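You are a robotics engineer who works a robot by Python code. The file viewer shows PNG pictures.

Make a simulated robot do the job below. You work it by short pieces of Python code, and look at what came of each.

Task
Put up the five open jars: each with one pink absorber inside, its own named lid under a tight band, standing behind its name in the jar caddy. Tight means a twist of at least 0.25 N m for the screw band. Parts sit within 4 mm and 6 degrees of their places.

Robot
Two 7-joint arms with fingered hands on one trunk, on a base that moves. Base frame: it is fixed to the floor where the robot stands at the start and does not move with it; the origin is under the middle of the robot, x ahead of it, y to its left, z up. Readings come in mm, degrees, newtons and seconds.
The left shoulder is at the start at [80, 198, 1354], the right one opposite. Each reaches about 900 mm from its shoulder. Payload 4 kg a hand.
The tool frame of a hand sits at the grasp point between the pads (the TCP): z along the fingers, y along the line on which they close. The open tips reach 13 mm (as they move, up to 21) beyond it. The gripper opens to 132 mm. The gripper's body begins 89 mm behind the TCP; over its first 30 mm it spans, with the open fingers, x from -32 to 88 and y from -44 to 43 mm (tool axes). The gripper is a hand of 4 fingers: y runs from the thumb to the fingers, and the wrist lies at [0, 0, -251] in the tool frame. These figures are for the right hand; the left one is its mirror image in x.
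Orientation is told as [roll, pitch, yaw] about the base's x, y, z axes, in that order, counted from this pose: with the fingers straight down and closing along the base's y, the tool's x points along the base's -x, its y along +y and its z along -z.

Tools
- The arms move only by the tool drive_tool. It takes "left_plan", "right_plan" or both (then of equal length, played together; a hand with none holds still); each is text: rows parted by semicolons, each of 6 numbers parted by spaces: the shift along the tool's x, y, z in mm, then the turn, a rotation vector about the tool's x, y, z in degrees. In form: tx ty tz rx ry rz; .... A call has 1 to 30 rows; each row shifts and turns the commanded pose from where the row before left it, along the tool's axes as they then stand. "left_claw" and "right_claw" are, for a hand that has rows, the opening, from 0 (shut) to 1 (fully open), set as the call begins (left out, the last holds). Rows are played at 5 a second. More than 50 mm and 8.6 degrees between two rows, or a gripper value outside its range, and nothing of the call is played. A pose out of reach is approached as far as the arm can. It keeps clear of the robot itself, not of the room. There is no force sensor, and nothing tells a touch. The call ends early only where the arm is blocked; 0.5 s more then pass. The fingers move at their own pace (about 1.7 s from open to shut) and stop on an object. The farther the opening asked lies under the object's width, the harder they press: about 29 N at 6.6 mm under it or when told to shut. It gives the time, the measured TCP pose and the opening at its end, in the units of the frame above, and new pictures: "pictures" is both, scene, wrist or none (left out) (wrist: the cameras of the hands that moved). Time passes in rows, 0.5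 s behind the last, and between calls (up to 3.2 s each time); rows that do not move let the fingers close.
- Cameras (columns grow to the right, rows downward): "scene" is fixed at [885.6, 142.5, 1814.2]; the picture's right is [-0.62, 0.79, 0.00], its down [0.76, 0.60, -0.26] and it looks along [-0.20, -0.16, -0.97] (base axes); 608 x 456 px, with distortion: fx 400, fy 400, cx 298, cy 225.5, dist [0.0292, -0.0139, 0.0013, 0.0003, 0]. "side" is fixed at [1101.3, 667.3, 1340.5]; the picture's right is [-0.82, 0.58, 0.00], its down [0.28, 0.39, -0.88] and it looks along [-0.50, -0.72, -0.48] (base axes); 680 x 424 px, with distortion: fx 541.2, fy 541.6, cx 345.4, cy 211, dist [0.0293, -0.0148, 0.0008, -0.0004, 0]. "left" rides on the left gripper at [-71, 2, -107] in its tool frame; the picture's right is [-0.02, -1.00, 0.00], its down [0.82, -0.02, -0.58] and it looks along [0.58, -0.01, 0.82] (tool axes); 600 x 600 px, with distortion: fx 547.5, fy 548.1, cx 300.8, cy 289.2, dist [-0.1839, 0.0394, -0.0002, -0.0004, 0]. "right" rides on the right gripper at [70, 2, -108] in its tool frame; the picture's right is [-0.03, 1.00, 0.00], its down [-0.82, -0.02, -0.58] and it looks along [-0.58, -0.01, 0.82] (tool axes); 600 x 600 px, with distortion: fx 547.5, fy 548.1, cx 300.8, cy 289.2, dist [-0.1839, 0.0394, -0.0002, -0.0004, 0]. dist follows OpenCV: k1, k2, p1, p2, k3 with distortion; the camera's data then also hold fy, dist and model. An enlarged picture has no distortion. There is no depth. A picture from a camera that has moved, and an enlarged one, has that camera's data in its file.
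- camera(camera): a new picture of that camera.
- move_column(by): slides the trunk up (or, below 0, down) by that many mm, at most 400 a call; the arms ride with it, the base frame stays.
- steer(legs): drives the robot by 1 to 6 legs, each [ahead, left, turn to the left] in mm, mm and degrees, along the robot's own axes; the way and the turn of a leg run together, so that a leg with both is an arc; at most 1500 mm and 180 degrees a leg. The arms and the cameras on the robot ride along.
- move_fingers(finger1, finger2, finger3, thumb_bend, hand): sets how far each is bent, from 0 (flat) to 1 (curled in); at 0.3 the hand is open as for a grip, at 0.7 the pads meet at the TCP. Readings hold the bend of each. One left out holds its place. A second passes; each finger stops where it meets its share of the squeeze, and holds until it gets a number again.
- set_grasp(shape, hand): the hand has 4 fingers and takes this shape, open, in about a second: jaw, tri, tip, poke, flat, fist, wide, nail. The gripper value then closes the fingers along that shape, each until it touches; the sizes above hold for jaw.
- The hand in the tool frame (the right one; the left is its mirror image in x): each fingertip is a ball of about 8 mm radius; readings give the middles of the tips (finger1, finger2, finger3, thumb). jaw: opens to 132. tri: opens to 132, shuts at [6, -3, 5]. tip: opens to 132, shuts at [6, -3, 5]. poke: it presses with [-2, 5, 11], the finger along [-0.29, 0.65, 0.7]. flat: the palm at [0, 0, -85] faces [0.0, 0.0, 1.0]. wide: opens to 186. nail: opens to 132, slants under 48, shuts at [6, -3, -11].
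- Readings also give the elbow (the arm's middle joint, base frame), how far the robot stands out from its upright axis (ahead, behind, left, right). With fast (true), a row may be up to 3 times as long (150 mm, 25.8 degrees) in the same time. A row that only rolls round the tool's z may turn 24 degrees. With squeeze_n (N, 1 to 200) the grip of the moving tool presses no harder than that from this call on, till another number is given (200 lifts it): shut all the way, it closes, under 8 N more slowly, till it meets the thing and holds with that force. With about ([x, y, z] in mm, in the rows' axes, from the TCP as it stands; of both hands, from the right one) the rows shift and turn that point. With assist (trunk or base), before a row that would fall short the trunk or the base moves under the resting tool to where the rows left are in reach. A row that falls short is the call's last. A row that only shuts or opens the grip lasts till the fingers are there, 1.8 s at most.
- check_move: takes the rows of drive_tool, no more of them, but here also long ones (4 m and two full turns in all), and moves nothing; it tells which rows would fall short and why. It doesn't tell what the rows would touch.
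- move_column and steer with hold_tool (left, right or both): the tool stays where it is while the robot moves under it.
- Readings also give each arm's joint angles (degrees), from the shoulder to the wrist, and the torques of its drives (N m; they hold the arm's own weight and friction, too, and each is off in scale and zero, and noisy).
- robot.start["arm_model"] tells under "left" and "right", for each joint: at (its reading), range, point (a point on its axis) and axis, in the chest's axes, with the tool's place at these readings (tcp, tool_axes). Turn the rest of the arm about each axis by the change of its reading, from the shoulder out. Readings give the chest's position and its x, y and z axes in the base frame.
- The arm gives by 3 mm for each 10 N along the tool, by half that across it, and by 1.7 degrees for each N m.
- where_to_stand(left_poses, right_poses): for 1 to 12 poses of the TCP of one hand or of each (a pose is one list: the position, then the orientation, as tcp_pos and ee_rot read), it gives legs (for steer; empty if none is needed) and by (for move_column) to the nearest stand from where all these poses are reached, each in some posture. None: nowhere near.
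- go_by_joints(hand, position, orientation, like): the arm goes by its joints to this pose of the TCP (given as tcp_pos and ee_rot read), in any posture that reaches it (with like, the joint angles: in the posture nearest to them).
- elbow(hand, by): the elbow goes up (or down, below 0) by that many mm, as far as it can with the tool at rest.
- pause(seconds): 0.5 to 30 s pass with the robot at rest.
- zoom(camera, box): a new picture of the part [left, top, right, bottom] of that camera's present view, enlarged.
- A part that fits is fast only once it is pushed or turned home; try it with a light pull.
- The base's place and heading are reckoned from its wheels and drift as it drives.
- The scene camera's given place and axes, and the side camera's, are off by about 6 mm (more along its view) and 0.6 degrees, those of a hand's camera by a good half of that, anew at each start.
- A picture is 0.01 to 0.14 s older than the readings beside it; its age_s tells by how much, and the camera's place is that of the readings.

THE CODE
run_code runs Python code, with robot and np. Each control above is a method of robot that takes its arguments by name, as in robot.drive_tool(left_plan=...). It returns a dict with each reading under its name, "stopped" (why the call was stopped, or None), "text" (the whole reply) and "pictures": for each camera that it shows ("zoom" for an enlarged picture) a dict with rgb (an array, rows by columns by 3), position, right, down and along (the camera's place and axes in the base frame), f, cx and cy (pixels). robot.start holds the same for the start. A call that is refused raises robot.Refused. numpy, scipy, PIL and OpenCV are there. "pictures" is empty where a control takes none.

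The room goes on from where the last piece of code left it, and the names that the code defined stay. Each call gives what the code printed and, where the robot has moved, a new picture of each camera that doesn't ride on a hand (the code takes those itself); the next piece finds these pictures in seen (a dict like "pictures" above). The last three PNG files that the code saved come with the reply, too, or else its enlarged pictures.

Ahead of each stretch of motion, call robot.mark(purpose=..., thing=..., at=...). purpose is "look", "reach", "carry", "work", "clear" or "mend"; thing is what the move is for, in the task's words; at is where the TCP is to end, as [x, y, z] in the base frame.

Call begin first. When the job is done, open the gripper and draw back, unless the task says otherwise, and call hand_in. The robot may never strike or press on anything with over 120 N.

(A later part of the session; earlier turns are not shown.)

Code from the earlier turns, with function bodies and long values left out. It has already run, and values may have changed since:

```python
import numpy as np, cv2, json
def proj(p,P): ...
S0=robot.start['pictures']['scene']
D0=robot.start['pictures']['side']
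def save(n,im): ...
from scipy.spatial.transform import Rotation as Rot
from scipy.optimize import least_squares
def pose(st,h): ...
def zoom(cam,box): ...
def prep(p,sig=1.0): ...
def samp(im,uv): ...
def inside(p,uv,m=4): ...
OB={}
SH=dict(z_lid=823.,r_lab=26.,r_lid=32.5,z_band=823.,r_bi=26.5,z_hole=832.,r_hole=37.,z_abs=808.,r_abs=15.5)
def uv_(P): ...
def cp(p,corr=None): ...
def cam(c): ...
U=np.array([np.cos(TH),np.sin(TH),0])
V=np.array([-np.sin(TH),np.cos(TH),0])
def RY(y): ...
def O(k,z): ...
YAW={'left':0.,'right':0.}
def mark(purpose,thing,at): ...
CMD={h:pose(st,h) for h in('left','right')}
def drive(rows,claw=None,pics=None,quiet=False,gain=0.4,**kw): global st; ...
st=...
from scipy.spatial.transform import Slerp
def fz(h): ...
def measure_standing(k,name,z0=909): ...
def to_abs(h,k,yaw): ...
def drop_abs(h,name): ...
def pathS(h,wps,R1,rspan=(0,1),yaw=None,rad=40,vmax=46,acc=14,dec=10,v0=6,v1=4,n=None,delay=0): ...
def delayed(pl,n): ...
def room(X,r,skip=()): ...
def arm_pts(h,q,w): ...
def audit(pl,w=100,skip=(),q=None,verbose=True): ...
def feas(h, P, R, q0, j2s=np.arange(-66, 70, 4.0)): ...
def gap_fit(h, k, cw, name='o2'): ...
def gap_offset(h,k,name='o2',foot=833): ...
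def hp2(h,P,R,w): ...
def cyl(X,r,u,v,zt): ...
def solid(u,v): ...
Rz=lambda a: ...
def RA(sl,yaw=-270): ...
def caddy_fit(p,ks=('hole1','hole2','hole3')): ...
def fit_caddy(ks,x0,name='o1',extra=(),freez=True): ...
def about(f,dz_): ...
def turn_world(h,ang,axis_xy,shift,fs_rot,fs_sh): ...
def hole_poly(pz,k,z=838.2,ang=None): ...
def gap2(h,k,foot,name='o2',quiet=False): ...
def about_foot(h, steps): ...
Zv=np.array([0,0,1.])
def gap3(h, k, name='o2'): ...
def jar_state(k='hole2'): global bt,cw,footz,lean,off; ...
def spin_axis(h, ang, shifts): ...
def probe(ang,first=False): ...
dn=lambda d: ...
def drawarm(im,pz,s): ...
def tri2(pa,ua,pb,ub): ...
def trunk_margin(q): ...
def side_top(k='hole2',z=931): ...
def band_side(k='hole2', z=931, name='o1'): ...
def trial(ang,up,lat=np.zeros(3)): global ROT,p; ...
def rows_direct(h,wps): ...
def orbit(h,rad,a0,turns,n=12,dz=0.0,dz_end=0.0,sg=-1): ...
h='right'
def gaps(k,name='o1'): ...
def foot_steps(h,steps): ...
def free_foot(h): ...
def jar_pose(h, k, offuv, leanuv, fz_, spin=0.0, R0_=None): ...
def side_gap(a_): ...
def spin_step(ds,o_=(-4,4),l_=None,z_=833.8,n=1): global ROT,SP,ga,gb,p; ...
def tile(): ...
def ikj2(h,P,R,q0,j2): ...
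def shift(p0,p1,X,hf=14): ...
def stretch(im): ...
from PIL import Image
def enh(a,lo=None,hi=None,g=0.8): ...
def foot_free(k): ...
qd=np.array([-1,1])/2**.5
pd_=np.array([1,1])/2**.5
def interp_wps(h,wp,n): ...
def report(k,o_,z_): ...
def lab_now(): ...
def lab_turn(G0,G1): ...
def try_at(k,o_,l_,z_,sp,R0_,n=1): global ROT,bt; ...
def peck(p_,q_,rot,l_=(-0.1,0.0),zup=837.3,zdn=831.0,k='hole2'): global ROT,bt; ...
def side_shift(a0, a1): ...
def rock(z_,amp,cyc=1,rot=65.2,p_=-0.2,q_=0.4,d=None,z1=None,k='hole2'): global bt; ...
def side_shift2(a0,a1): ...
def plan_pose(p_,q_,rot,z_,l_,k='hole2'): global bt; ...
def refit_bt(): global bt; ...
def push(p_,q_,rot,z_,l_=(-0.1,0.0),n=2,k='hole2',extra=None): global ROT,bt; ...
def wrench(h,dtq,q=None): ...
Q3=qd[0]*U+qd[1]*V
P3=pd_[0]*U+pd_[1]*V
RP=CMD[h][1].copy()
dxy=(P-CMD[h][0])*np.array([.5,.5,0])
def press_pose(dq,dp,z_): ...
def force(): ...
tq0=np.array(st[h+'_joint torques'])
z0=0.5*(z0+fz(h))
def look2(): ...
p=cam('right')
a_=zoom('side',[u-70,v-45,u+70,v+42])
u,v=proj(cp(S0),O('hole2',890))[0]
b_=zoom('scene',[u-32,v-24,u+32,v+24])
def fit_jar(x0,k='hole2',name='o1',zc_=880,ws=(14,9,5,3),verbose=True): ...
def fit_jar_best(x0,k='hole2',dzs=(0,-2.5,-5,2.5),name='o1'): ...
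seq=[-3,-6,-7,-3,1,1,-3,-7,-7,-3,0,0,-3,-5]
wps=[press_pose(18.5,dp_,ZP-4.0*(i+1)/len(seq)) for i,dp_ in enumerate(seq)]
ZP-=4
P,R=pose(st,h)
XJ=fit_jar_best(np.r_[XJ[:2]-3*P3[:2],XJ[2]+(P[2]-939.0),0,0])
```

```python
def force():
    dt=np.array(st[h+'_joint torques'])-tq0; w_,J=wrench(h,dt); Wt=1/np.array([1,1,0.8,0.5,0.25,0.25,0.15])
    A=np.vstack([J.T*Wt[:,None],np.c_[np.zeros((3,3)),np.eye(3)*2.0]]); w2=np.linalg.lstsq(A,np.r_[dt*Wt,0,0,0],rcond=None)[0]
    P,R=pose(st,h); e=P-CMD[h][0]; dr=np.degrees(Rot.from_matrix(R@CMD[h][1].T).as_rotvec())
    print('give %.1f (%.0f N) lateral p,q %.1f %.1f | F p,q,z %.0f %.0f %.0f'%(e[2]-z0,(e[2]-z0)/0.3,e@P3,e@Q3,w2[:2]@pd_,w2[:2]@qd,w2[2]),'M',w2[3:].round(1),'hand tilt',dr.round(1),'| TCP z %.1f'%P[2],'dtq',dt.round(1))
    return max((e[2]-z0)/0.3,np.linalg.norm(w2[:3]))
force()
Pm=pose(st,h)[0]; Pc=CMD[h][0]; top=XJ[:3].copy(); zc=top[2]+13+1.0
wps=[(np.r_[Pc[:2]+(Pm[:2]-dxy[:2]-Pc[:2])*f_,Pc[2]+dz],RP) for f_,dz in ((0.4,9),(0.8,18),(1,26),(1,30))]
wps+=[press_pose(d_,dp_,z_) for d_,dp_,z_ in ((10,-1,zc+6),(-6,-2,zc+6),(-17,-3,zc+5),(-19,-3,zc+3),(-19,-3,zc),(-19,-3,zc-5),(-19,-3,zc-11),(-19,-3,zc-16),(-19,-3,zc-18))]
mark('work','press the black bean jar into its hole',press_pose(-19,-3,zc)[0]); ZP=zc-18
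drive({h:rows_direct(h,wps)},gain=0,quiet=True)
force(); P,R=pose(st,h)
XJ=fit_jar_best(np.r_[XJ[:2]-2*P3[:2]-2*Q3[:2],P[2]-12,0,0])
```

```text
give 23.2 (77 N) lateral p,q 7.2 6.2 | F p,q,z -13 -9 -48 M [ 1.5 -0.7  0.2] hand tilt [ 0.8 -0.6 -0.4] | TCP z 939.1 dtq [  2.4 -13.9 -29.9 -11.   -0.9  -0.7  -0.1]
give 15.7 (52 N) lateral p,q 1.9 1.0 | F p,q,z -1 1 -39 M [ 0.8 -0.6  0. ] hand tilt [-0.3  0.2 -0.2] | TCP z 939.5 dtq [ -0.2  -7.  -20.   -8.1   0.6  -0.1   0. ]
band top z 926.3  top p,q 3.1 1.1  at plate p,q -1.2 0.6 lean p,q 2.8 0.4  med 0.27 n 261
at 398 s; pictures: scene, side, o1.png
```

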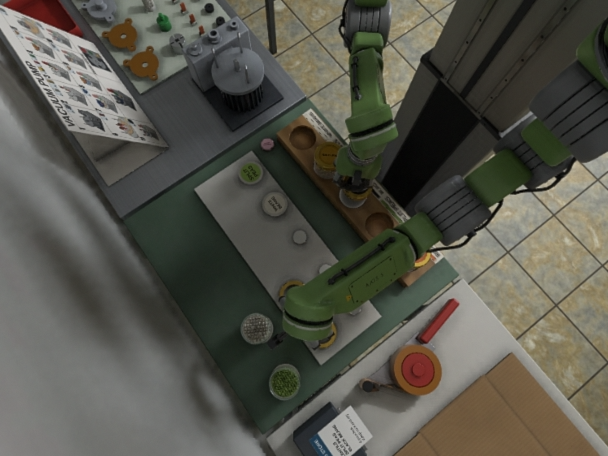

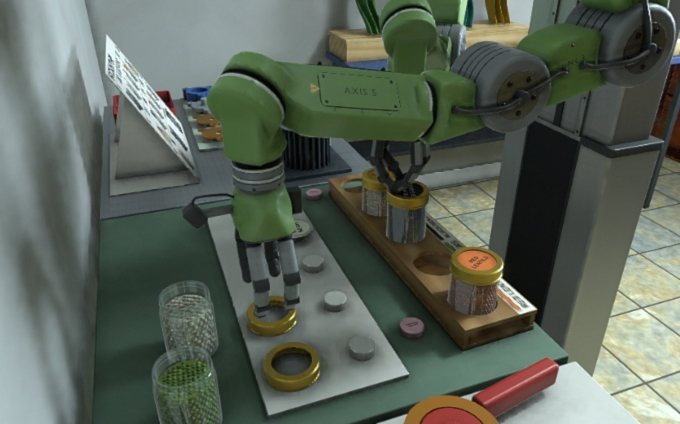

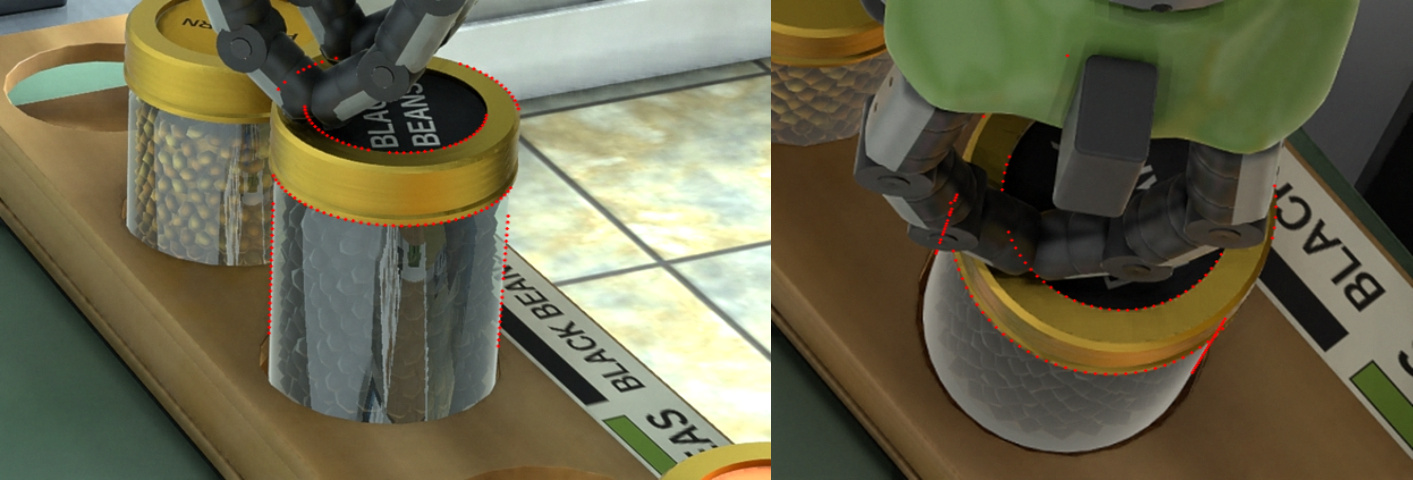

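```python
seq=[(-19,-3,-3.5),(-20,-6,-7),(-22,-11,-7),(-23,-14,-7),(-23,-14,-7),(-21,-6,-7),(-19,3,-7),(-19,7,-7),(-19,7,-7),(-21,-2,-7),(-23,-11,-7),(-24,-14,-7),(-24,-14,-7)]
drive({h:rows_direct(h,[press_pose(a,b,ZP+c) for a,b,c in seq])},gain=0,quiet=True); ZP-=7
force(); P,R=pose(st,h)
XJ=fit_jar_best(np.r_[XJ[:2]-1.5*P3[:2]-1*Q3[:2],P[2]-13,XJ[3]*0.6,XJ[4]*0.6])
```

```text
STOPPED stopped in row 4 (right hand): the arm was blocked; the commanded pose is now the measured one
clock: 398.8
left_tcp_pos: [853.5, 140.0, 915.8]
left_ee_rot: [0.0, 0.2, -14.4]
left_grip_width: 59.3
left_shape: jaw
left_bend: [0.52, 0.52, 0.52, 0.52]
left_fingertips: [[-18.5, 37.4, 4.8], [18.1, 38.1, 4.6], [18.4, -38.1, 4.6], [-18.1, -38.7, 5.4]]
left_joint angles: [-2.5, -9.6, 73.0, 36.4, 43.3, -124.1, 135.4]
left_joint torques: [0.24, 12.45, 13.5, 5.86, -0.01, -0.07, -0.03]
left_elbow: [558.9, 225.8, 1150.9]
right_tcp_pos: [536.8, 27.4, 939.6]
right_ee_rot: [-0.5, 0.5, 29.2]
right_grip_width: 0.1
right_shape: jaw
right_bend: [0.72, 0.72, 0.71, 0.7]
right_fingertips: [[18.1, 2.3, 4.4], [-18.7, 3.3, 5.0], [-17.7, -4.5, 4.9], [18.9, -5.5, 3.7]]
right_joint angles: [-49.5, -49.5, 67.8, 95.3, 116.6, 151.2, 33.2]
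right_joint torques: [0.04, 1.99, 10.12, 2.0, -0.41, -0.11, 0.15]
right_elbow: [296.8, -138.0, 1105.4]
right joints allow a turn about the tool's z of: [150.0, -220.0]
trunk travel left (down, up): [-771.0, 69.0]
robot x, y, heading: [300.8, 94.0, -14.2]
stands out: [621.0, 275.0, 275.0, 380.0]
chest position: [302.7, 95.0, 1360.2]
chest axes: [[0.9698, -0.2437, -0.0023], [0.2437, 0.9698, -0.0007], [0.0024, 0.0001, 1.0]]
stopped in row 4 (right hand): the arm was blocked; the commanded pose is now the measured one
give -1.5 (-5 N) lateral p,q 0.0 0.0 | F p,q,z -1 -3 -5 M [0.2 0.2 0. ] hand tilt [0. 0. 0.] | TCP z 939.6 dtq [ 2.  -1.  -2.9 -1.3 -0.4 -0.3 -0.1]
band top z 926.4  top p,q 3.0 1.0  at plate p,q -1.2 0.6 lean p,q 2.7 0.2  med 0.31 n 254
at 399 s; pictures: scene, side, o1.png
```

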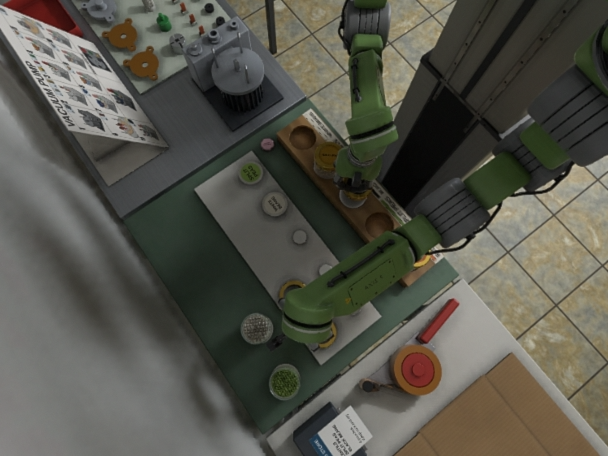

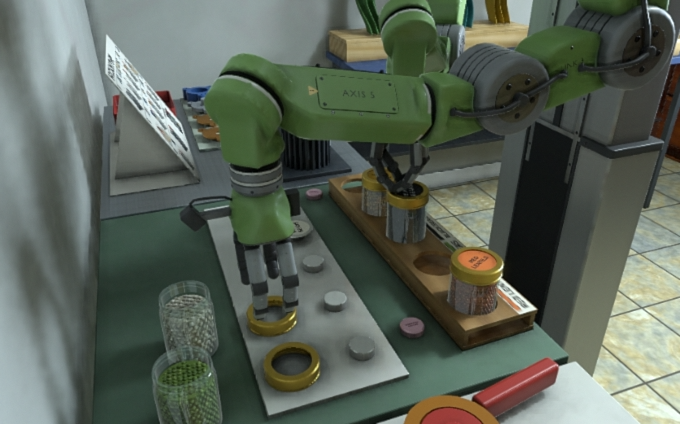

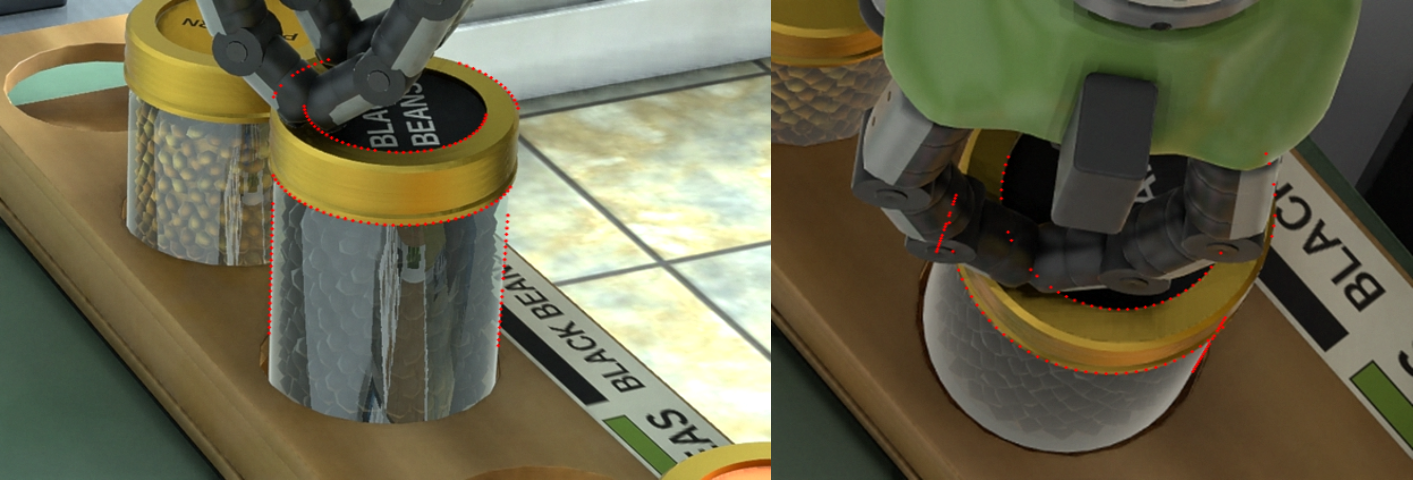

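```python
top=XJ[:3].copy(); NJ=Rot.from_rotvec([XJ[3],XJ[4],0]).apply([0,0,1]); z0=0.5
def rim_pose(az,dz,out=0.0,pair=None,r=30.0):
    # TCP pose that sets one pair of tips on the band at this azimuth; out = radial offset of the aim, dz = height over the touch
    e=np.cos(np.radians(az))*U+np.sin(np.radians(az))*V; c=top+r*e; c[2]-=r*(e@NJ)/NJ[2]
    s_=pair if pair is not None else (1 if e@RP[:,0]<0.3 and False else (-1 if e@RP[:,0]>0.3 else 1))
    return (c-s_*18*RP[:,0]+out*e+np.array([0,0,13.0+dz])-dxy,RP)
def rim_press(az,ez=23,out=10,r=30.0,pair=None):
    Pc=CMD[h][0]; Pm=pose(st,h)[0]; a=rim_pose(az,5,0,pair,r); zt=max(a[0][2],Pm[2]+5); wps=[]
    if Pm[2]-Pc[2]>6: wps+=[(Pc+(Pm-Pc)*0.5,RP),(Pm+[0,0,1],RP)]
    wps.append((np.r_[Pm[:2],zt],RP)); n=max(1,int(np.ceil(np.linalg.norm(a[0][:2]-Pm[:2])/24)))
    wps+=[(np.r_[Pm[:2]+(a[0][:2]-Pm[:2])*(i+1)/n,zt+1],RP) for i in range(n)]
    wps+=[rim_pose(az,dz,o_,pair,r) for dz,o_ in ((3,0),(-1,0),(-7,0),(-0.6*ez,0.3*out),(-0.85*ez,0.7*out),(-ez,out))]
    drive({h:rows_direct(h,wps)},gain=0,quiet=True); force()
def remeasure(dz=0):
    global XJ,top,NJ
    XJ=fit_jar_best(XJ+np.array([0,0,dz,0,0]),dzs=(0,-2,-4,-7)); top=XJ[:3].copy(); NJ=Rot.from_rotvec([XJ[3],XJ[4],0]).apply([0,0,1])
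print([uv_((rim_pose(az,0)[0]-top)[:2]).round(0) for az in (125,330,225,45)])
rim_press(125,ez=22,out=9); remeasure()
```

```text
[array([-4., 37.]), array([39., -3.]), array([-34., -34.]), array([35., 34.])]
give 17.7 (59 N) lateral p,q 1.7 -2.4 | F p,q,z 2 10 -44 M [ 0.7 -0.7 -0.1] hand tilt [-0.4 -0.   0.4] | TCP z 935.2 dtq [ -3.4  -7.8 -21.3  -8.8   1.9   0.7   0.1]
band top z 926.1  top p,q 4.1 1.2  at plate p,q -0.8 0.9 lean p,q 3.2 0.2  med 0.30 n 243
at 401 s; pictures: scene, side, o1.png
```

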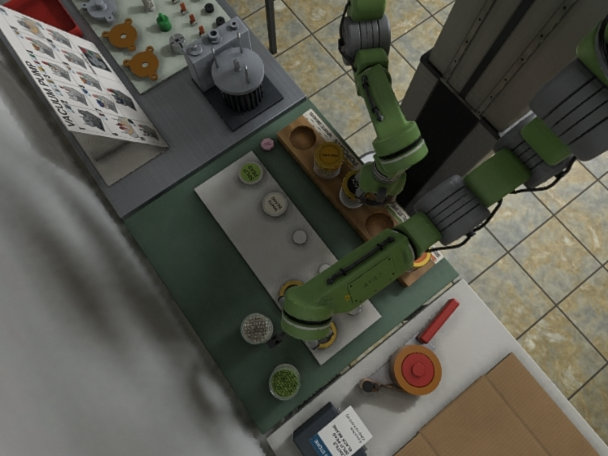

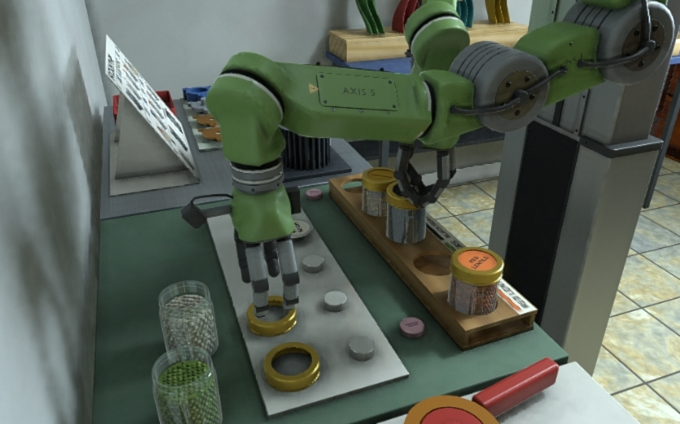

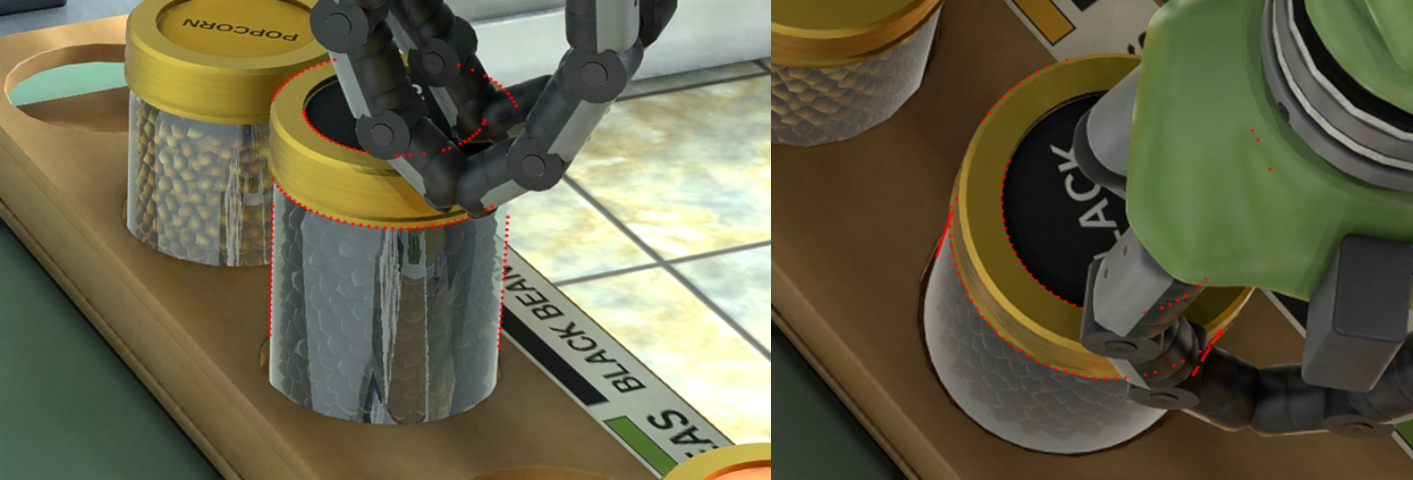

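```python
Pc=CMD[h][0]; e_=np.cos(np.radians(125))*U+np.sin(np.radians(125))*V
drive({h:rows_direct(h,[(Pc+np.array([0,0,-3.0])+1.5*e_,RP),(Pc+np.array([0,0,-6.0])+3*e_,RP)])},gain=0,quiet=True); force(); print(st[h+'_fingertips']); remeasure()
im1=np.array(Image.open('o1.png'))
if XJ[2]>925.3:
    rim_press(330,ez=27,out=9); print(st[h+'_fingertips']); remeasure(); save('o1',np.vstack([im1,np.array(Image.open('o1.png'))]))
```

```text
STOPPED stopped in row 2 (right hand): the arm was blocked; the commanded pose is now the measured one
clock: 402.3
left_tcp_pos: [853.5, 139.9, 915.0]
left_ee_rot: [0.0, 0.2, -14.4]
left_grip_width: 59.3
left_shape: jaw
left_bend: [0.52, 0.52, 0.52, 0.52]
left_fingertips: [[-18.5, 37.4, 4.8], [18.1, 38.1, 4.6], [18.4, -38.1, 4.6], [-18.1, -38.7, 5.4]]
left_joint angles: [-2.5, -9.4, 71.6, 37.4, 43.2, -123.9, 135.4]
left_joint torques: [-0.3, 11.49, 13.52, 6.14, 0.05, -0.05, -0.02]
left_elbow: [559.0, 227.3, 1152.3]
right_tcp_pos: [533.1, 87.9, 935.3]
right_ee_rot: [-1.0, 0.9, 30.2]
right_grip_width: 2.3
right_shape: jaw
right_bend: [0.74, 0.71, 0.71, 0.67]
right_fingertips: [[17.1, -0.7, 0.9], [-17.8, 5.7, 4.8], [-17.7, -4.5, 4.9], [19.7, -9.4, 4.4]]
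right_joint angles: [-60.0, -40.5, 66.8, 86.8, 116.2, 151.5, 42.4]
right_joint torques: [-3.73, 6.18, 13.72, 2.63, 0.8, 0.41, 0.26]
right_elbow: [328.8, -121.1, 1099.9]
right joints allow a turn about the tool's z of: [140.0, -230.0]
trunk travel left (down, up): [-774.0, 66.0]
robot x, y, heading: [300.6, 94.0, -14.2]
stands out: [621.0, 275.0, 275.0, 377.0]
chest position: [302.6, 94.5, 1363.8]
chest axes: [[0.9698, -0.2437, -0.0017], [0.2437, 0.9699, -0.0005], [0.0017, 0.0001, 1.0]]
stopped in row 2 (right hand): the arm was blocked; the commanded pose is now the measured one
give -0.5 (-2 N) lateral p,q 0.0 0.0 | F p,q,z 8 7 -6 M [-0.3  0.1 -0.1] hand tilt [0. 0. 0.] | TCP z 935.3 dtq [-1.8  3.2  0.7 -0.7  0.9  0.2  0. ]
[[17.1, -0.7, 0.9], [-17.8, 5.7, 4.8], [-17.7, -4.5, 4.9], [19.7, -9.4, 4.4]]
band top z 926.1  top p,q 4.2 1.2  at plate p,q -0.7 1.0 lean p,q 3.2 0.1  med 0.29 n 237
give 14.9 (50 N) lateral p,q 3.1 5.7 | F p,q,z -1 -7 -32 M [ 0.9 -0.2  0.1] hand tilt [ 0.5  0.2 -0.5] | TCP z 927.1 dtq [  3.7  -6.5 -17.7  -6.6  -1.1  -1.4  -0.2]
[[18.2, -3.2, -4.1], [-17.8, 5.7, 6.1], [-17.8, -5.9, 6.1], [19.3, -12.4, 5.0]]
band top z 924.5  top p,q 5.8 -2.8  at plate p,q -0.6 0.8 lean p,q 4.3 -2.4  med 0.29 n 209
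at 405 s; pictures: scene, side, o1.png
```

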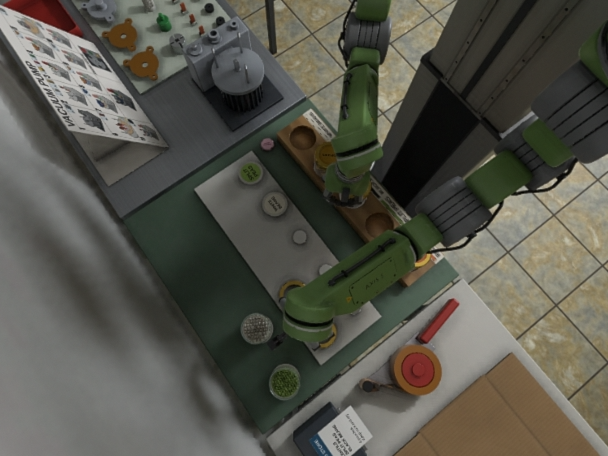

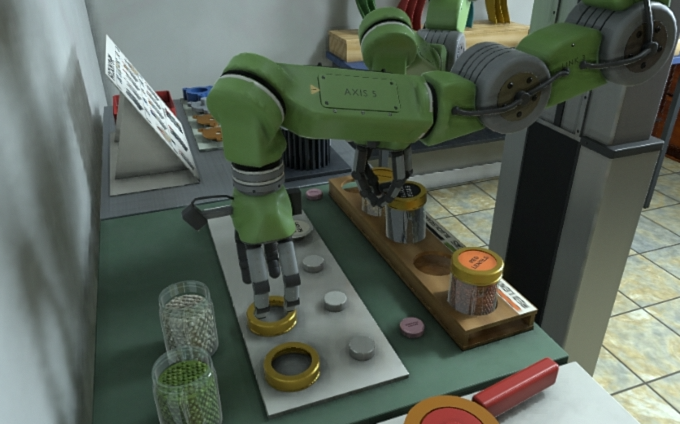

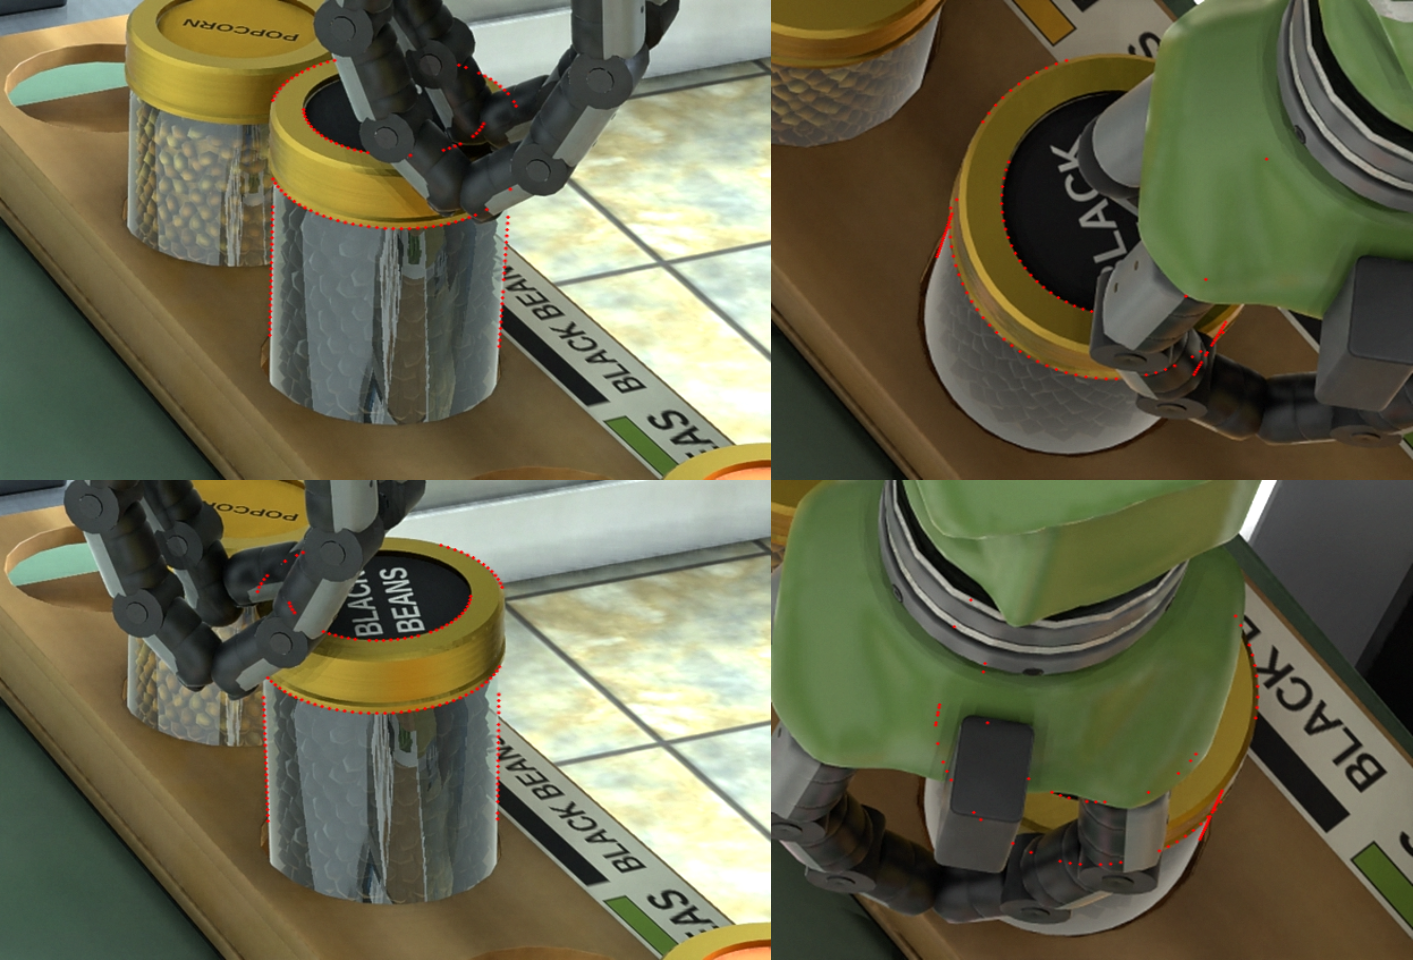

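```python
A3=np.cos(np.radians(160))*U+np.sin(np.radians(160))*V; B3=np.cos(np.radians(70))*U+np.sin(np.radians(70))*V
RQ=RY(70.0); print('closing axis',np.degrees(np.arctan2(*uv_(RQ[:2,1])[::-1])))
def leanAB(): return np.degrees(NJ@A3),np.degrees(NJ@B3)
print('lean A,B',leanAB())
def rock_pose(la,lb,ez):
    # hand on the jar's axis, tilted about the middle of the hole
    n=np.tan(np.radians(la))*A3+np.tan(np.radians(lb))*B3+Zv; n/=np.linalg.norm(n)
    piv=top-NJ*(top[2]-836)/NJ[2]; L=np.linalg.norm(top-piv)
    return (piv+n*(L+13.0)-np.array([0,0,ez])-dxy,Rot.from_rotvec(np.cross(Zv,n)).as_matrix()@RQ)
la,lb=leanAB(); Pc=CMD[h][0]; Pm=pose(st,h)[0]; tgt=rock_pose(la,lb-0.5,-6)
wps=[(Pc+(Pm-Pc)*0.6,RP),(Pm+[0,0,6],RP),(np.r_[Pm[:2],tgt[0][2]+2],RP)]
sl=Slerp([0,1],Rot.from_matrix([RP,tgt[1]]))
wps+=[(wps[2][0]+(tgt[0]-wps[2][0])*f_,sl(f_).as_matrix()) for f_ in (0.25,0.5,0.75,1.0)]
pl=dict(h=h,wps=wps+[rock_pose(7,lb-1,20),rock_pose(-7,lb-1,20)],yaw=70); qs=audit(pl); print([trunk_margin(q) for q in qs])
mark('work','rock the black bean jar down into its hole',tgt[0])
drive({h:rows_direct(h,wps)},claw={h:34},gain=0,quiet=True); YAW[h]=70
print(st[h+'_grip_width'],st[h+'_fingertips']); tq0=np.array(st[h+'_joint torques']); z0=fz(h); print('z0',z0,pose(st,h)[0]-CMD[h][0])
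remeasure(); print(leanAB())
```

```text
closing axis 160.0
lean A,B (np.float64(-3.9975387850395063), np.float64(2.8403711053343006))
right n 9 end q [-45. -47.  71.  84. 128. 145.   9.] err 0.0 {'hole1': (36, 7), 'caddy': (56, 7)}
[96, 96, 96, 97, 98, 99, 99, 106, 96]
33.3 [[18.3, 24.6, 5.2], [-18.2, 25.1, 5.2], [-18.9, -25.2, 5.0], [18.8, -25.2, 6.4]]
z0 -1.4061493229543203 [-0.55  0.9  -1.41]
band top z 924.9  top p,q 5.8 -2.5  at plate p,q -0.8 0.8 lean p,q 4.4 -2.1  med 0.34 n 220
(np.float64(-3.783191424152689), np.float64(3.0665588851628565))
at 407 s; pictures: scene, side, o1.png
```

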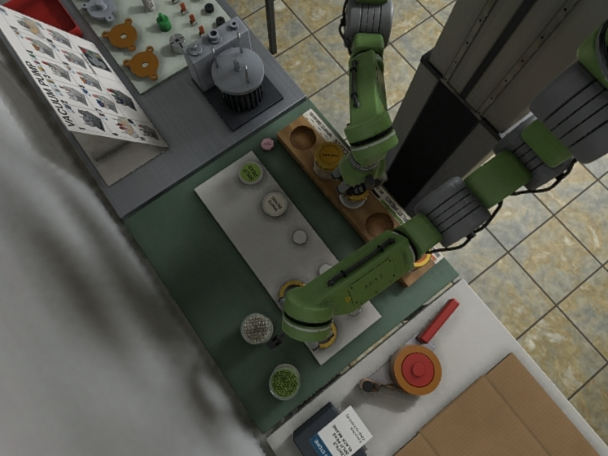

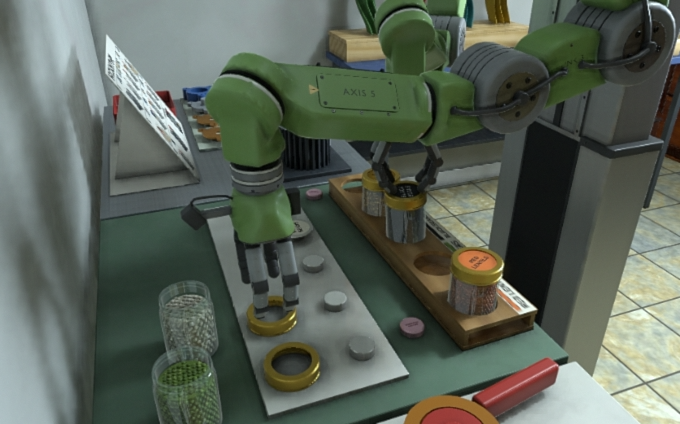

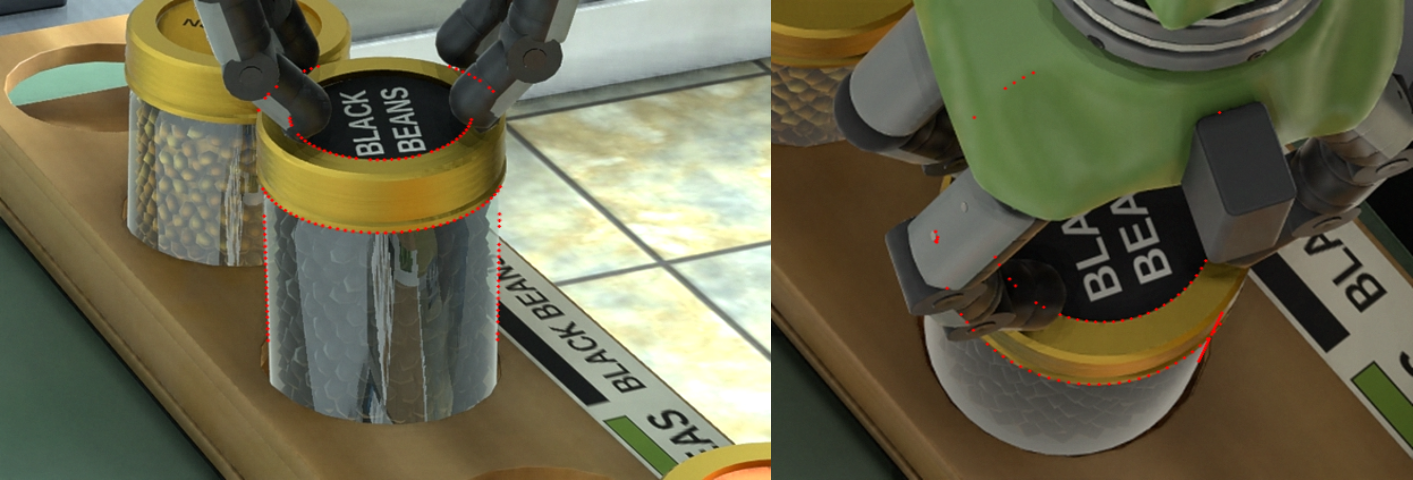

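```python
z0=0.0; dxy=np.zeros(3); la,lb=leanAB()
wps=[rock_pose(a_,lb-b_,e_) for a_,b_,e_ in ((la,0.3,-1),(la+1,0.3,4),(la+2.5,0.5,11),(la+4.5,0.8,17),(la+6,1,20),(la+7,1,20.5))]
drive({h:rows_direct(h,wps)},gain=0,quiet=True); force(); print(st[h+'_fingertips']); remeasure(); print('lean A,B',leanAB())
```

```text
give 14.6 (49 N) lateral p,q 6.6 -4.6 | F p,q,z -9 9 -37 M [ 1.  -1.2  0.1] hand tilt [-0.8 -2.1 -0.2] | TCP z 932.1 dtq [ -4.6  -9.7 -21.6  -7.4   3.1   2.1   0.2]
[[18.5, 9.0, 1.5], [-18.4, 7.3, -0.1], [-18.0, -12.1, 2.7], [19.1, -24.6, 3.1]]
band top z 924.5  top p,q 5.5 -2.0  at plate p,q -0.5 1.1 lean p,q 4.0 -2.0  med 0.30 n 255
lean A,B (np.float64(-3.543458424499205), np.float64(2.7829022102496195))
at 409 s; pictures: scene, side, o1.png
```

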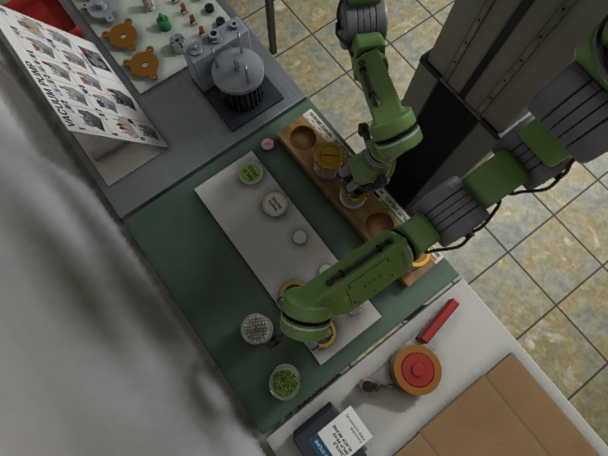

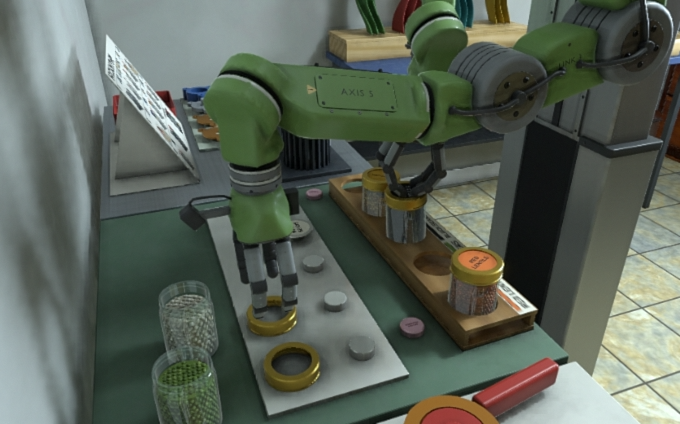

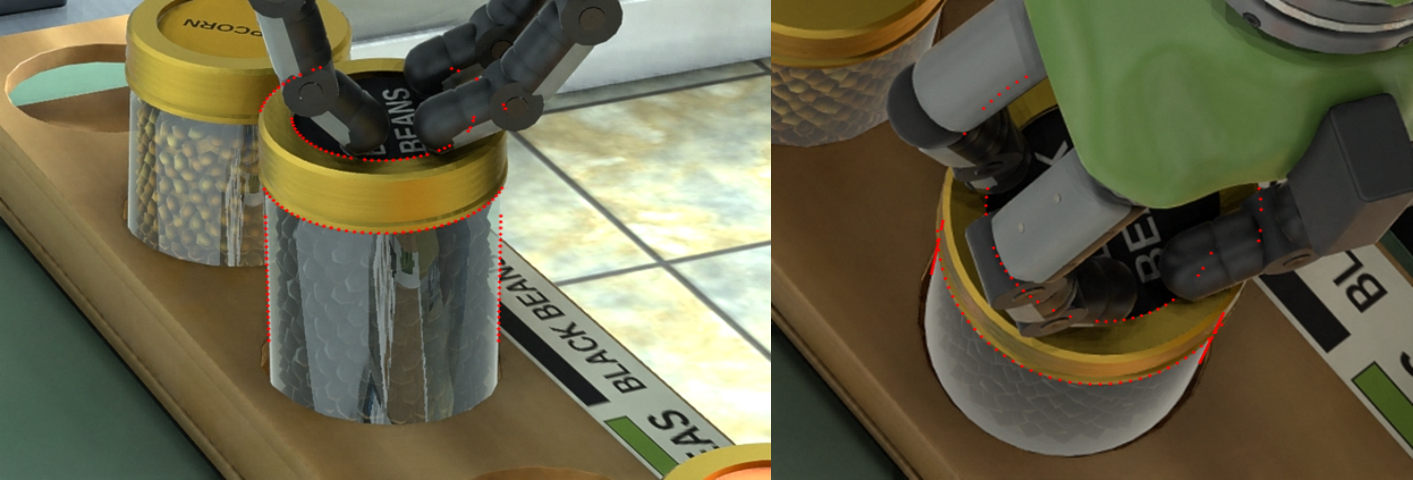

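```python
def end_pose(d,dz,out=0.0,b=-2.0):
    e=d*A3+b*B3; c=top+e; c[2]-=((d+5*np.sign(d))*(A3@NJ)+b*(B3@NJ))/NJ[2]
    R_=Rot.from_rotvec(np.cross(Zv,Zv+np.radians(0.6*leanAB()[1])*B3)).as_matrix()@RQ
    return (c+out*np.sign(d)*A3+np.array([0,0,13.0+dz]),R_)
def end_press(d,ez=23,out=6,wait=0,claw=None):
    Pc,Rc=CMD[h]; Pm,Rm=pose(st,h); a=end_pose(d,6); zt=max(a[0][2],Pm[2]+7); wps=[]
    if Pm[2]-Pc[2]>6: wps+=[(Pc+(Pm-Pc)*0.6,Rc)]
    wps.append((np.r_[Pm[:2],zt],Rc)); n=max(1,int(np.ceil(np.linalg.norm(a[0][:2]-Pm[:2])/24)))
    wps+=[(np.r_[Pm[:2]+(a[0][:2]-Pm[:2])*(i+1)/n,zt+1],a[1]) for i in range(n)]
    wps+=[end_pose(d,5)]*wait+[end_pose(d,dz,o_) for dz,o_ in ((3,0),(-2,0),(-9,0),(-0.68*ez,0.3*out),(-0.88*ez,0.7*out),(-ez,out))]
    drive({h:rows_direct(h,wps)},claw=claw,gain=0,quiet=True); force(); print('   tips',np.round(st[h+'_fingertips']).tolist()); remeasure(); print('   lean A,B %.1f %.1f'%leanAB())
end_press(22,ez=24,out=5,wait=3,claw={h:0})
```

```text
give 19.6 (65 N) lateral p,q 2.4 0.6 | F p,q,z -6 6 -46 M [ 1.1 -1.3 -0. ] hand tilt [ 0.7 -1.8 -0.2] | TCP z 934.9 dtq [ -4.  -10.1 -24.9  -9.3   1.6   0.6   0.2]
   tips [[18.0, 0.0, 3.0], [-18.0, 5.0, 5.0], [-18.0, -7.0, 6.0], [18.0, -14.0, 6.0]]
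band top z 921.6  top p,q 6.1 1.1  at plate p,q -0.2 1.2 lean p,q 4.4 -0.0  med 0.27 n 268
   lean A,B -1.9 3.9
at 412 s; pictures: scene, side, o1.png
```

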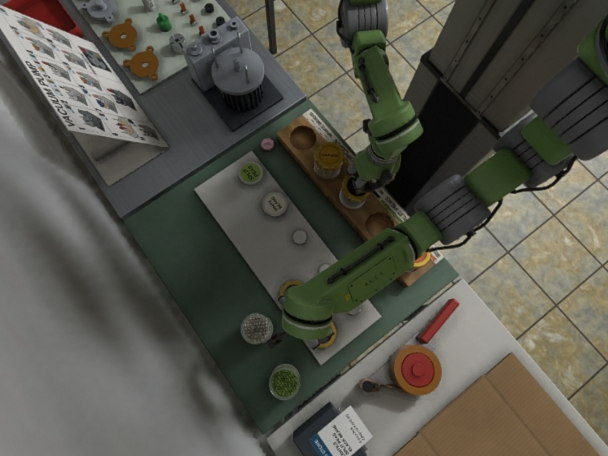

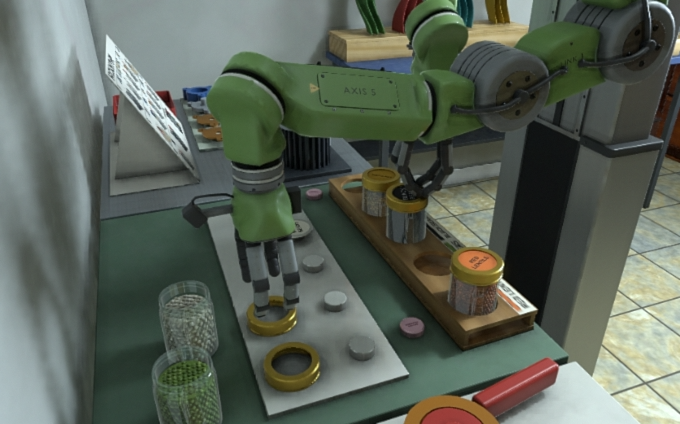

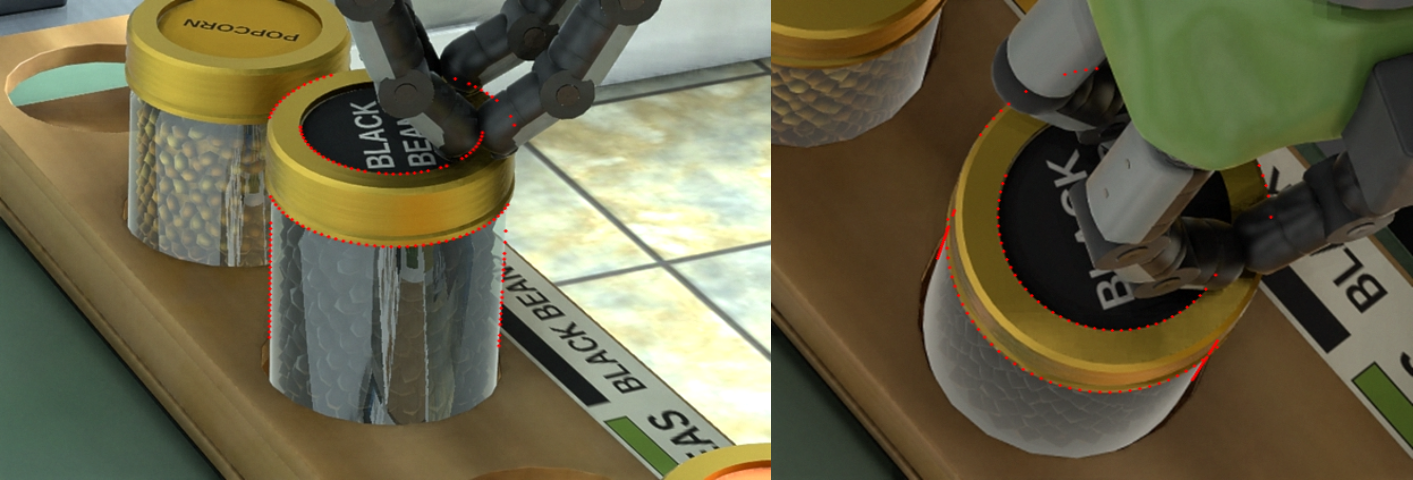

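```python
def follow(dz,da=0.0,db=0.0,n=2):
    Pc,Rc=CMD[h]; d_=np.array([0,0,-dz])+da*A3+db*B3
    drive({h:rows_direct(h,[(Pc+d_*(i+1)/n,Rc) for i in range(n)])},gain=0,quiet=True); force(); print('   tips',np.round(st[h+'_fingertips']).tolist()); remeasure(); print('   lean A,B %.1f %.1f'%leanAB())
follow(3.5,0,-1.0)
```

```text
STOPPED stopped in row 2 (right hand): the arm was blocked; the commanded pose is now the measured one
clock: 412.7
left_tcp_pos: [853.2, 139.7, 915.3]
left_ee_rot: [0.0, 0.2, -14.4]
left_grip_width: 59.3
left_shape: jaw
left_bend: [0.52, 0.52, 0.52, 0.52]
left_fingertips: [[-18.5, 37.4, 4.8], [18.1, 38.1, 4.6], [18.4, -38.1, 4.6], [-18.1, -38.7, 5.4]]
left_joint angles: [-2.5, -9.3, 71.5, 37.3, 43.2, -123.9, 135.3]
left_joint torques: [0.02, 12.59, 12.8, 5.78, -0.07, 0.03, -0.09]
left_elbow: [557.6, 225.9, 1152.8]
right_tcp_pos: [511.5, 58.5, 935.8]
right_ee_rot: [-1.6, 0.9, 55.5]
right_grip_width: 0.0
right_shape: jaw
right_bend: [0.72, 0.7, 0.71, 0.7]
right_fingertips: [[18.1, 2.8, 4.1], [-17.8, 7.7, 5.1], [-18.1, -5.4, 5.4], [17.6, -8.5, 5.5]]
right_joint angles: [-59.8, -50.0, 68.2, 93.8, 118.3, 147.6, 19.5]
right_joint torques: [-0.42, 2.95, 11.52, 2.37, -0.34, -0.23, 0.18]
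right_elbow: [301.2, -148.1, 1105.9]
right joints allow a turn about the tool's z of: [160.0, -200.0]
trunk travel left (down, up): [-774.0, 66.0]
robot x, y, heading: [300.7, 94.0, -14.2]
stands out: [621.0, 275.0, 275.0, 394.0]
chest position: [301.2, 94.6, 1363.5]
chest axes: [[0.9699, -0.2436, -0.0015], [0.2436, 0.9699, -0.0009], [0.0017, 0.0005, 1.0]]
stopped in row 2 (right hand): the arm was blocked; the commanded pose is now the measured one
give 0.0 (0 N) lateral p,q 0.0 0.0 | F p,q,z 1 -1 -5 M [ 0.2 -0.2 -0. ] hand tilt [0. 0. 0.] | TCP z 935.8 dtq [-0.1 -0.9 -2.5 -0.6 -0.3 -0.5  0.1]
   tips [[18.0, 3.0, 4.0], [-18.0, 8.0, 5.0], [-18.0, -5.0, 5.0], [18.0, -8.0, 6.0]]
band top z 921.6  top p,q 6.1 0.9  at plate p,q -0.3 1.2 lean p,q 4.4 -0.2  med 0.26 n 269
   lean A,B -2.0 3.9
at 413 s; pictures: scene, side, o1.png
```

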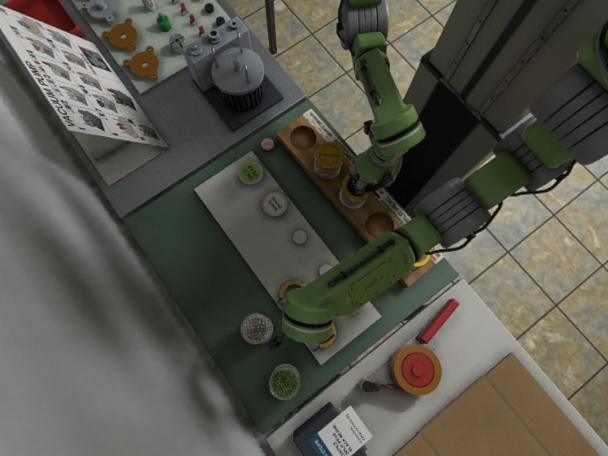

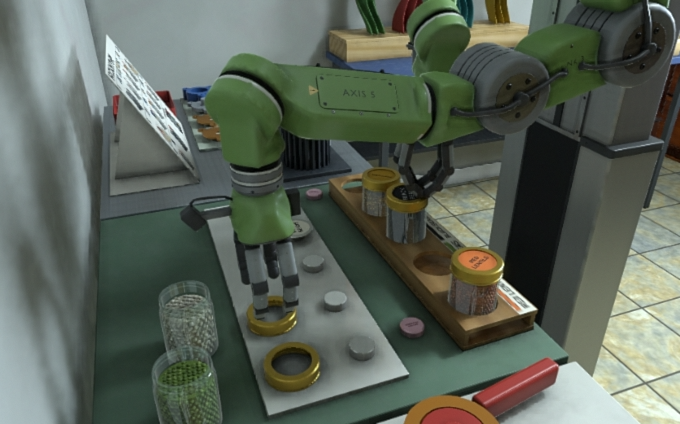

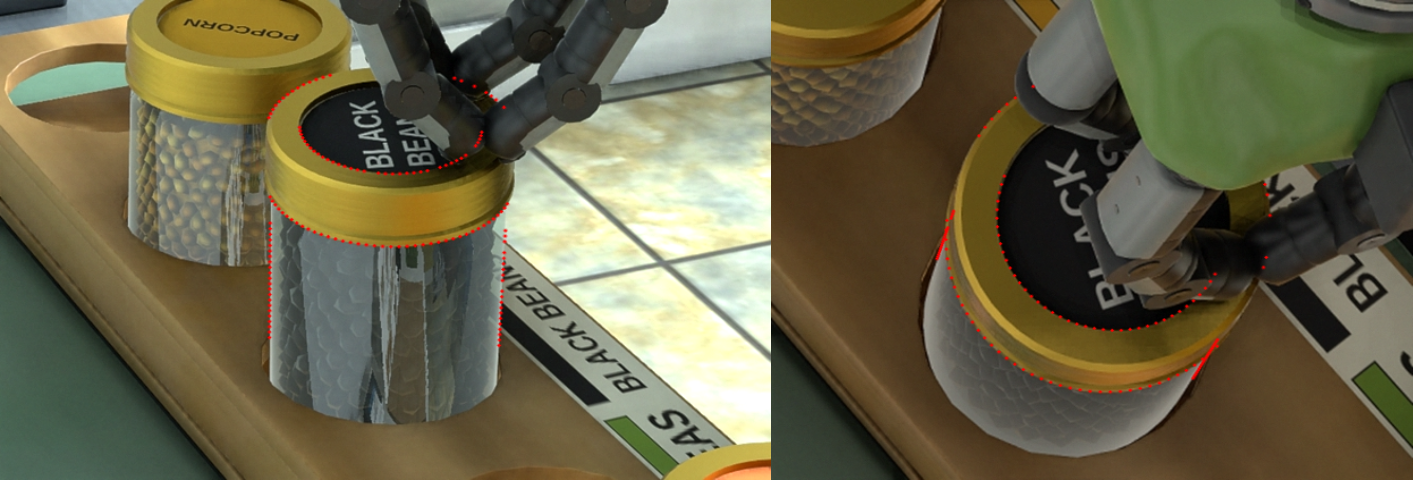

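```python
def end_press(d,ez=23,out=3,b=-2.0,ob=0.0):
    Pc,Rc=CMD[h]; Pm,Rm=pose(st,h); a=end_pose(d,6,b=b); zt=max(a[0][2],Pm[2]+7); wps=[]
    if Pm[2]-Pc[2]>6: wps+=[(Pc+(Pm-Pc)*0.6,Rc)]
    wps.append((np.r_[Pm[:2],zt],Rc)); n=max(1,int(np.ceil(np.linalg.norm(a[0][:2]-Pm[:2])/24)))
    wps+=[(np.r_[Pm[:2]+(a[0][:2]-Pm[:2])*(i+1)/n,zt+1],a[1]) for i in range(n)]
    for dz,f_ in ((3,0),(-2,0),(-0.38*ez,0.2),(-0.7*ez,0.6),(-ez,1)):
        w_=end_pose(d,dz,out*f_,b); wps.append((w_[0]+ob*f_*B3,w_[1]))
    drive({h:rows_direct(h,wps)},gain=0,quiet=True); force(); print('   tips',np.round(st[h+'_fingertips']).tolist()); remeasure(); print('   lean A,B %.1f %.1f'%leanAB())
end_press(-17,ez=29,out=0,b=-5,ob=-5)
```

```text
STOPPED stopped in row 8 (right hand): the arm was blocked; the commanded pose is now the measured one
clock: 414.9
left_tcp_pos: [854.8, 139.8, 913.7]
left_ee_rot: [0.0, 0.2, -14.4]
left_grip_width: 59.3
left_shape: jaw
left_bend: [0.52, 0.52, 0.52, 0.52]
left_fingertips: [[-18.5, 37.4, 4.8], [18.1, 38.1, 4.6], [18.4, -38.1, 4.6], [-18.1, -38.7, 5.4]]
left_joint angles: [-2.5, -9.4, 71.5, 37.4, 43.1, -123.8, 135.3]
left_joint torques: [0.32, 11.75, 13.51, 6.17, -0.04, -0.11, 0.0]
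left_elbow: [557.3, 226.5, 1152.4]
right_tcp_pos: [548.1, 27.2, 930.5]
right_ee_rot: [-1.5, 2.2, 55.4]
right_grip_width: 0.0
right_shape: jaw
right_bend: [0.73, 0.71, 0.72, 0.69]
right_fingertips: [[18.0, 0.9, 2.7], [-17.8, 5.3, 4.0], [-17.1, -4.1, 4.0], [18.7, -6.9, 4.8]]
right_joint angles: [-49.8, -48.3, 69.1, 89.9, 118.5, 146.6, 10.4]
right_joint torques: [-1.09, 3.26, 12.69, 3.34, -0.08, 0.11, 0.26]
right_elbow: [302.4, -137.5, 1108.4]
right joints allow a turn about the tool's z of: [170.0, -190.0]
trunk travel left (down, up): [-775.0, 65.0]
robot x, y, heading: [300.7, 93.8, -14.2]
stands out: [621.0, 275.0, 275.0, 379.0]
chest position: [302.8, 94.8, 1363.7]
chest axes: [[0.9699, -0.2436, -0.0025], [0.2436, 0.9699, -0.0008], [0.0026, 0.0002, 1.0]]
stopped in row 8 (right hand): the arm was blocked; the commanded pose is now the measured one
give 0.0 (0 N) lateral p,q 0.0 0.0 | F p,q,z -1 0 -1 M [ 0.1 -0.4 -0.1] hand tilt [0. 0. 0.] | TCP z 930.5 dtq [-0.8 -0.6 -1.3  0.4 -0.  -0.2  0.2]
   tips [[18.0, 1.0, 3.0], [-18.0, 5.0, 4.0], [-17.0, -4.0, 4.0], [19.0, -7.0, 5.0]]
band top z 919.0  top p,q 6.3 -3.7  at plate p,q -0.3 0.9 lean p,q 4.7 -3.3  med 0.29 n 219
   lean A,B -5.0 2.9
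at 415 s; pictures: scene, side, o1.png
```

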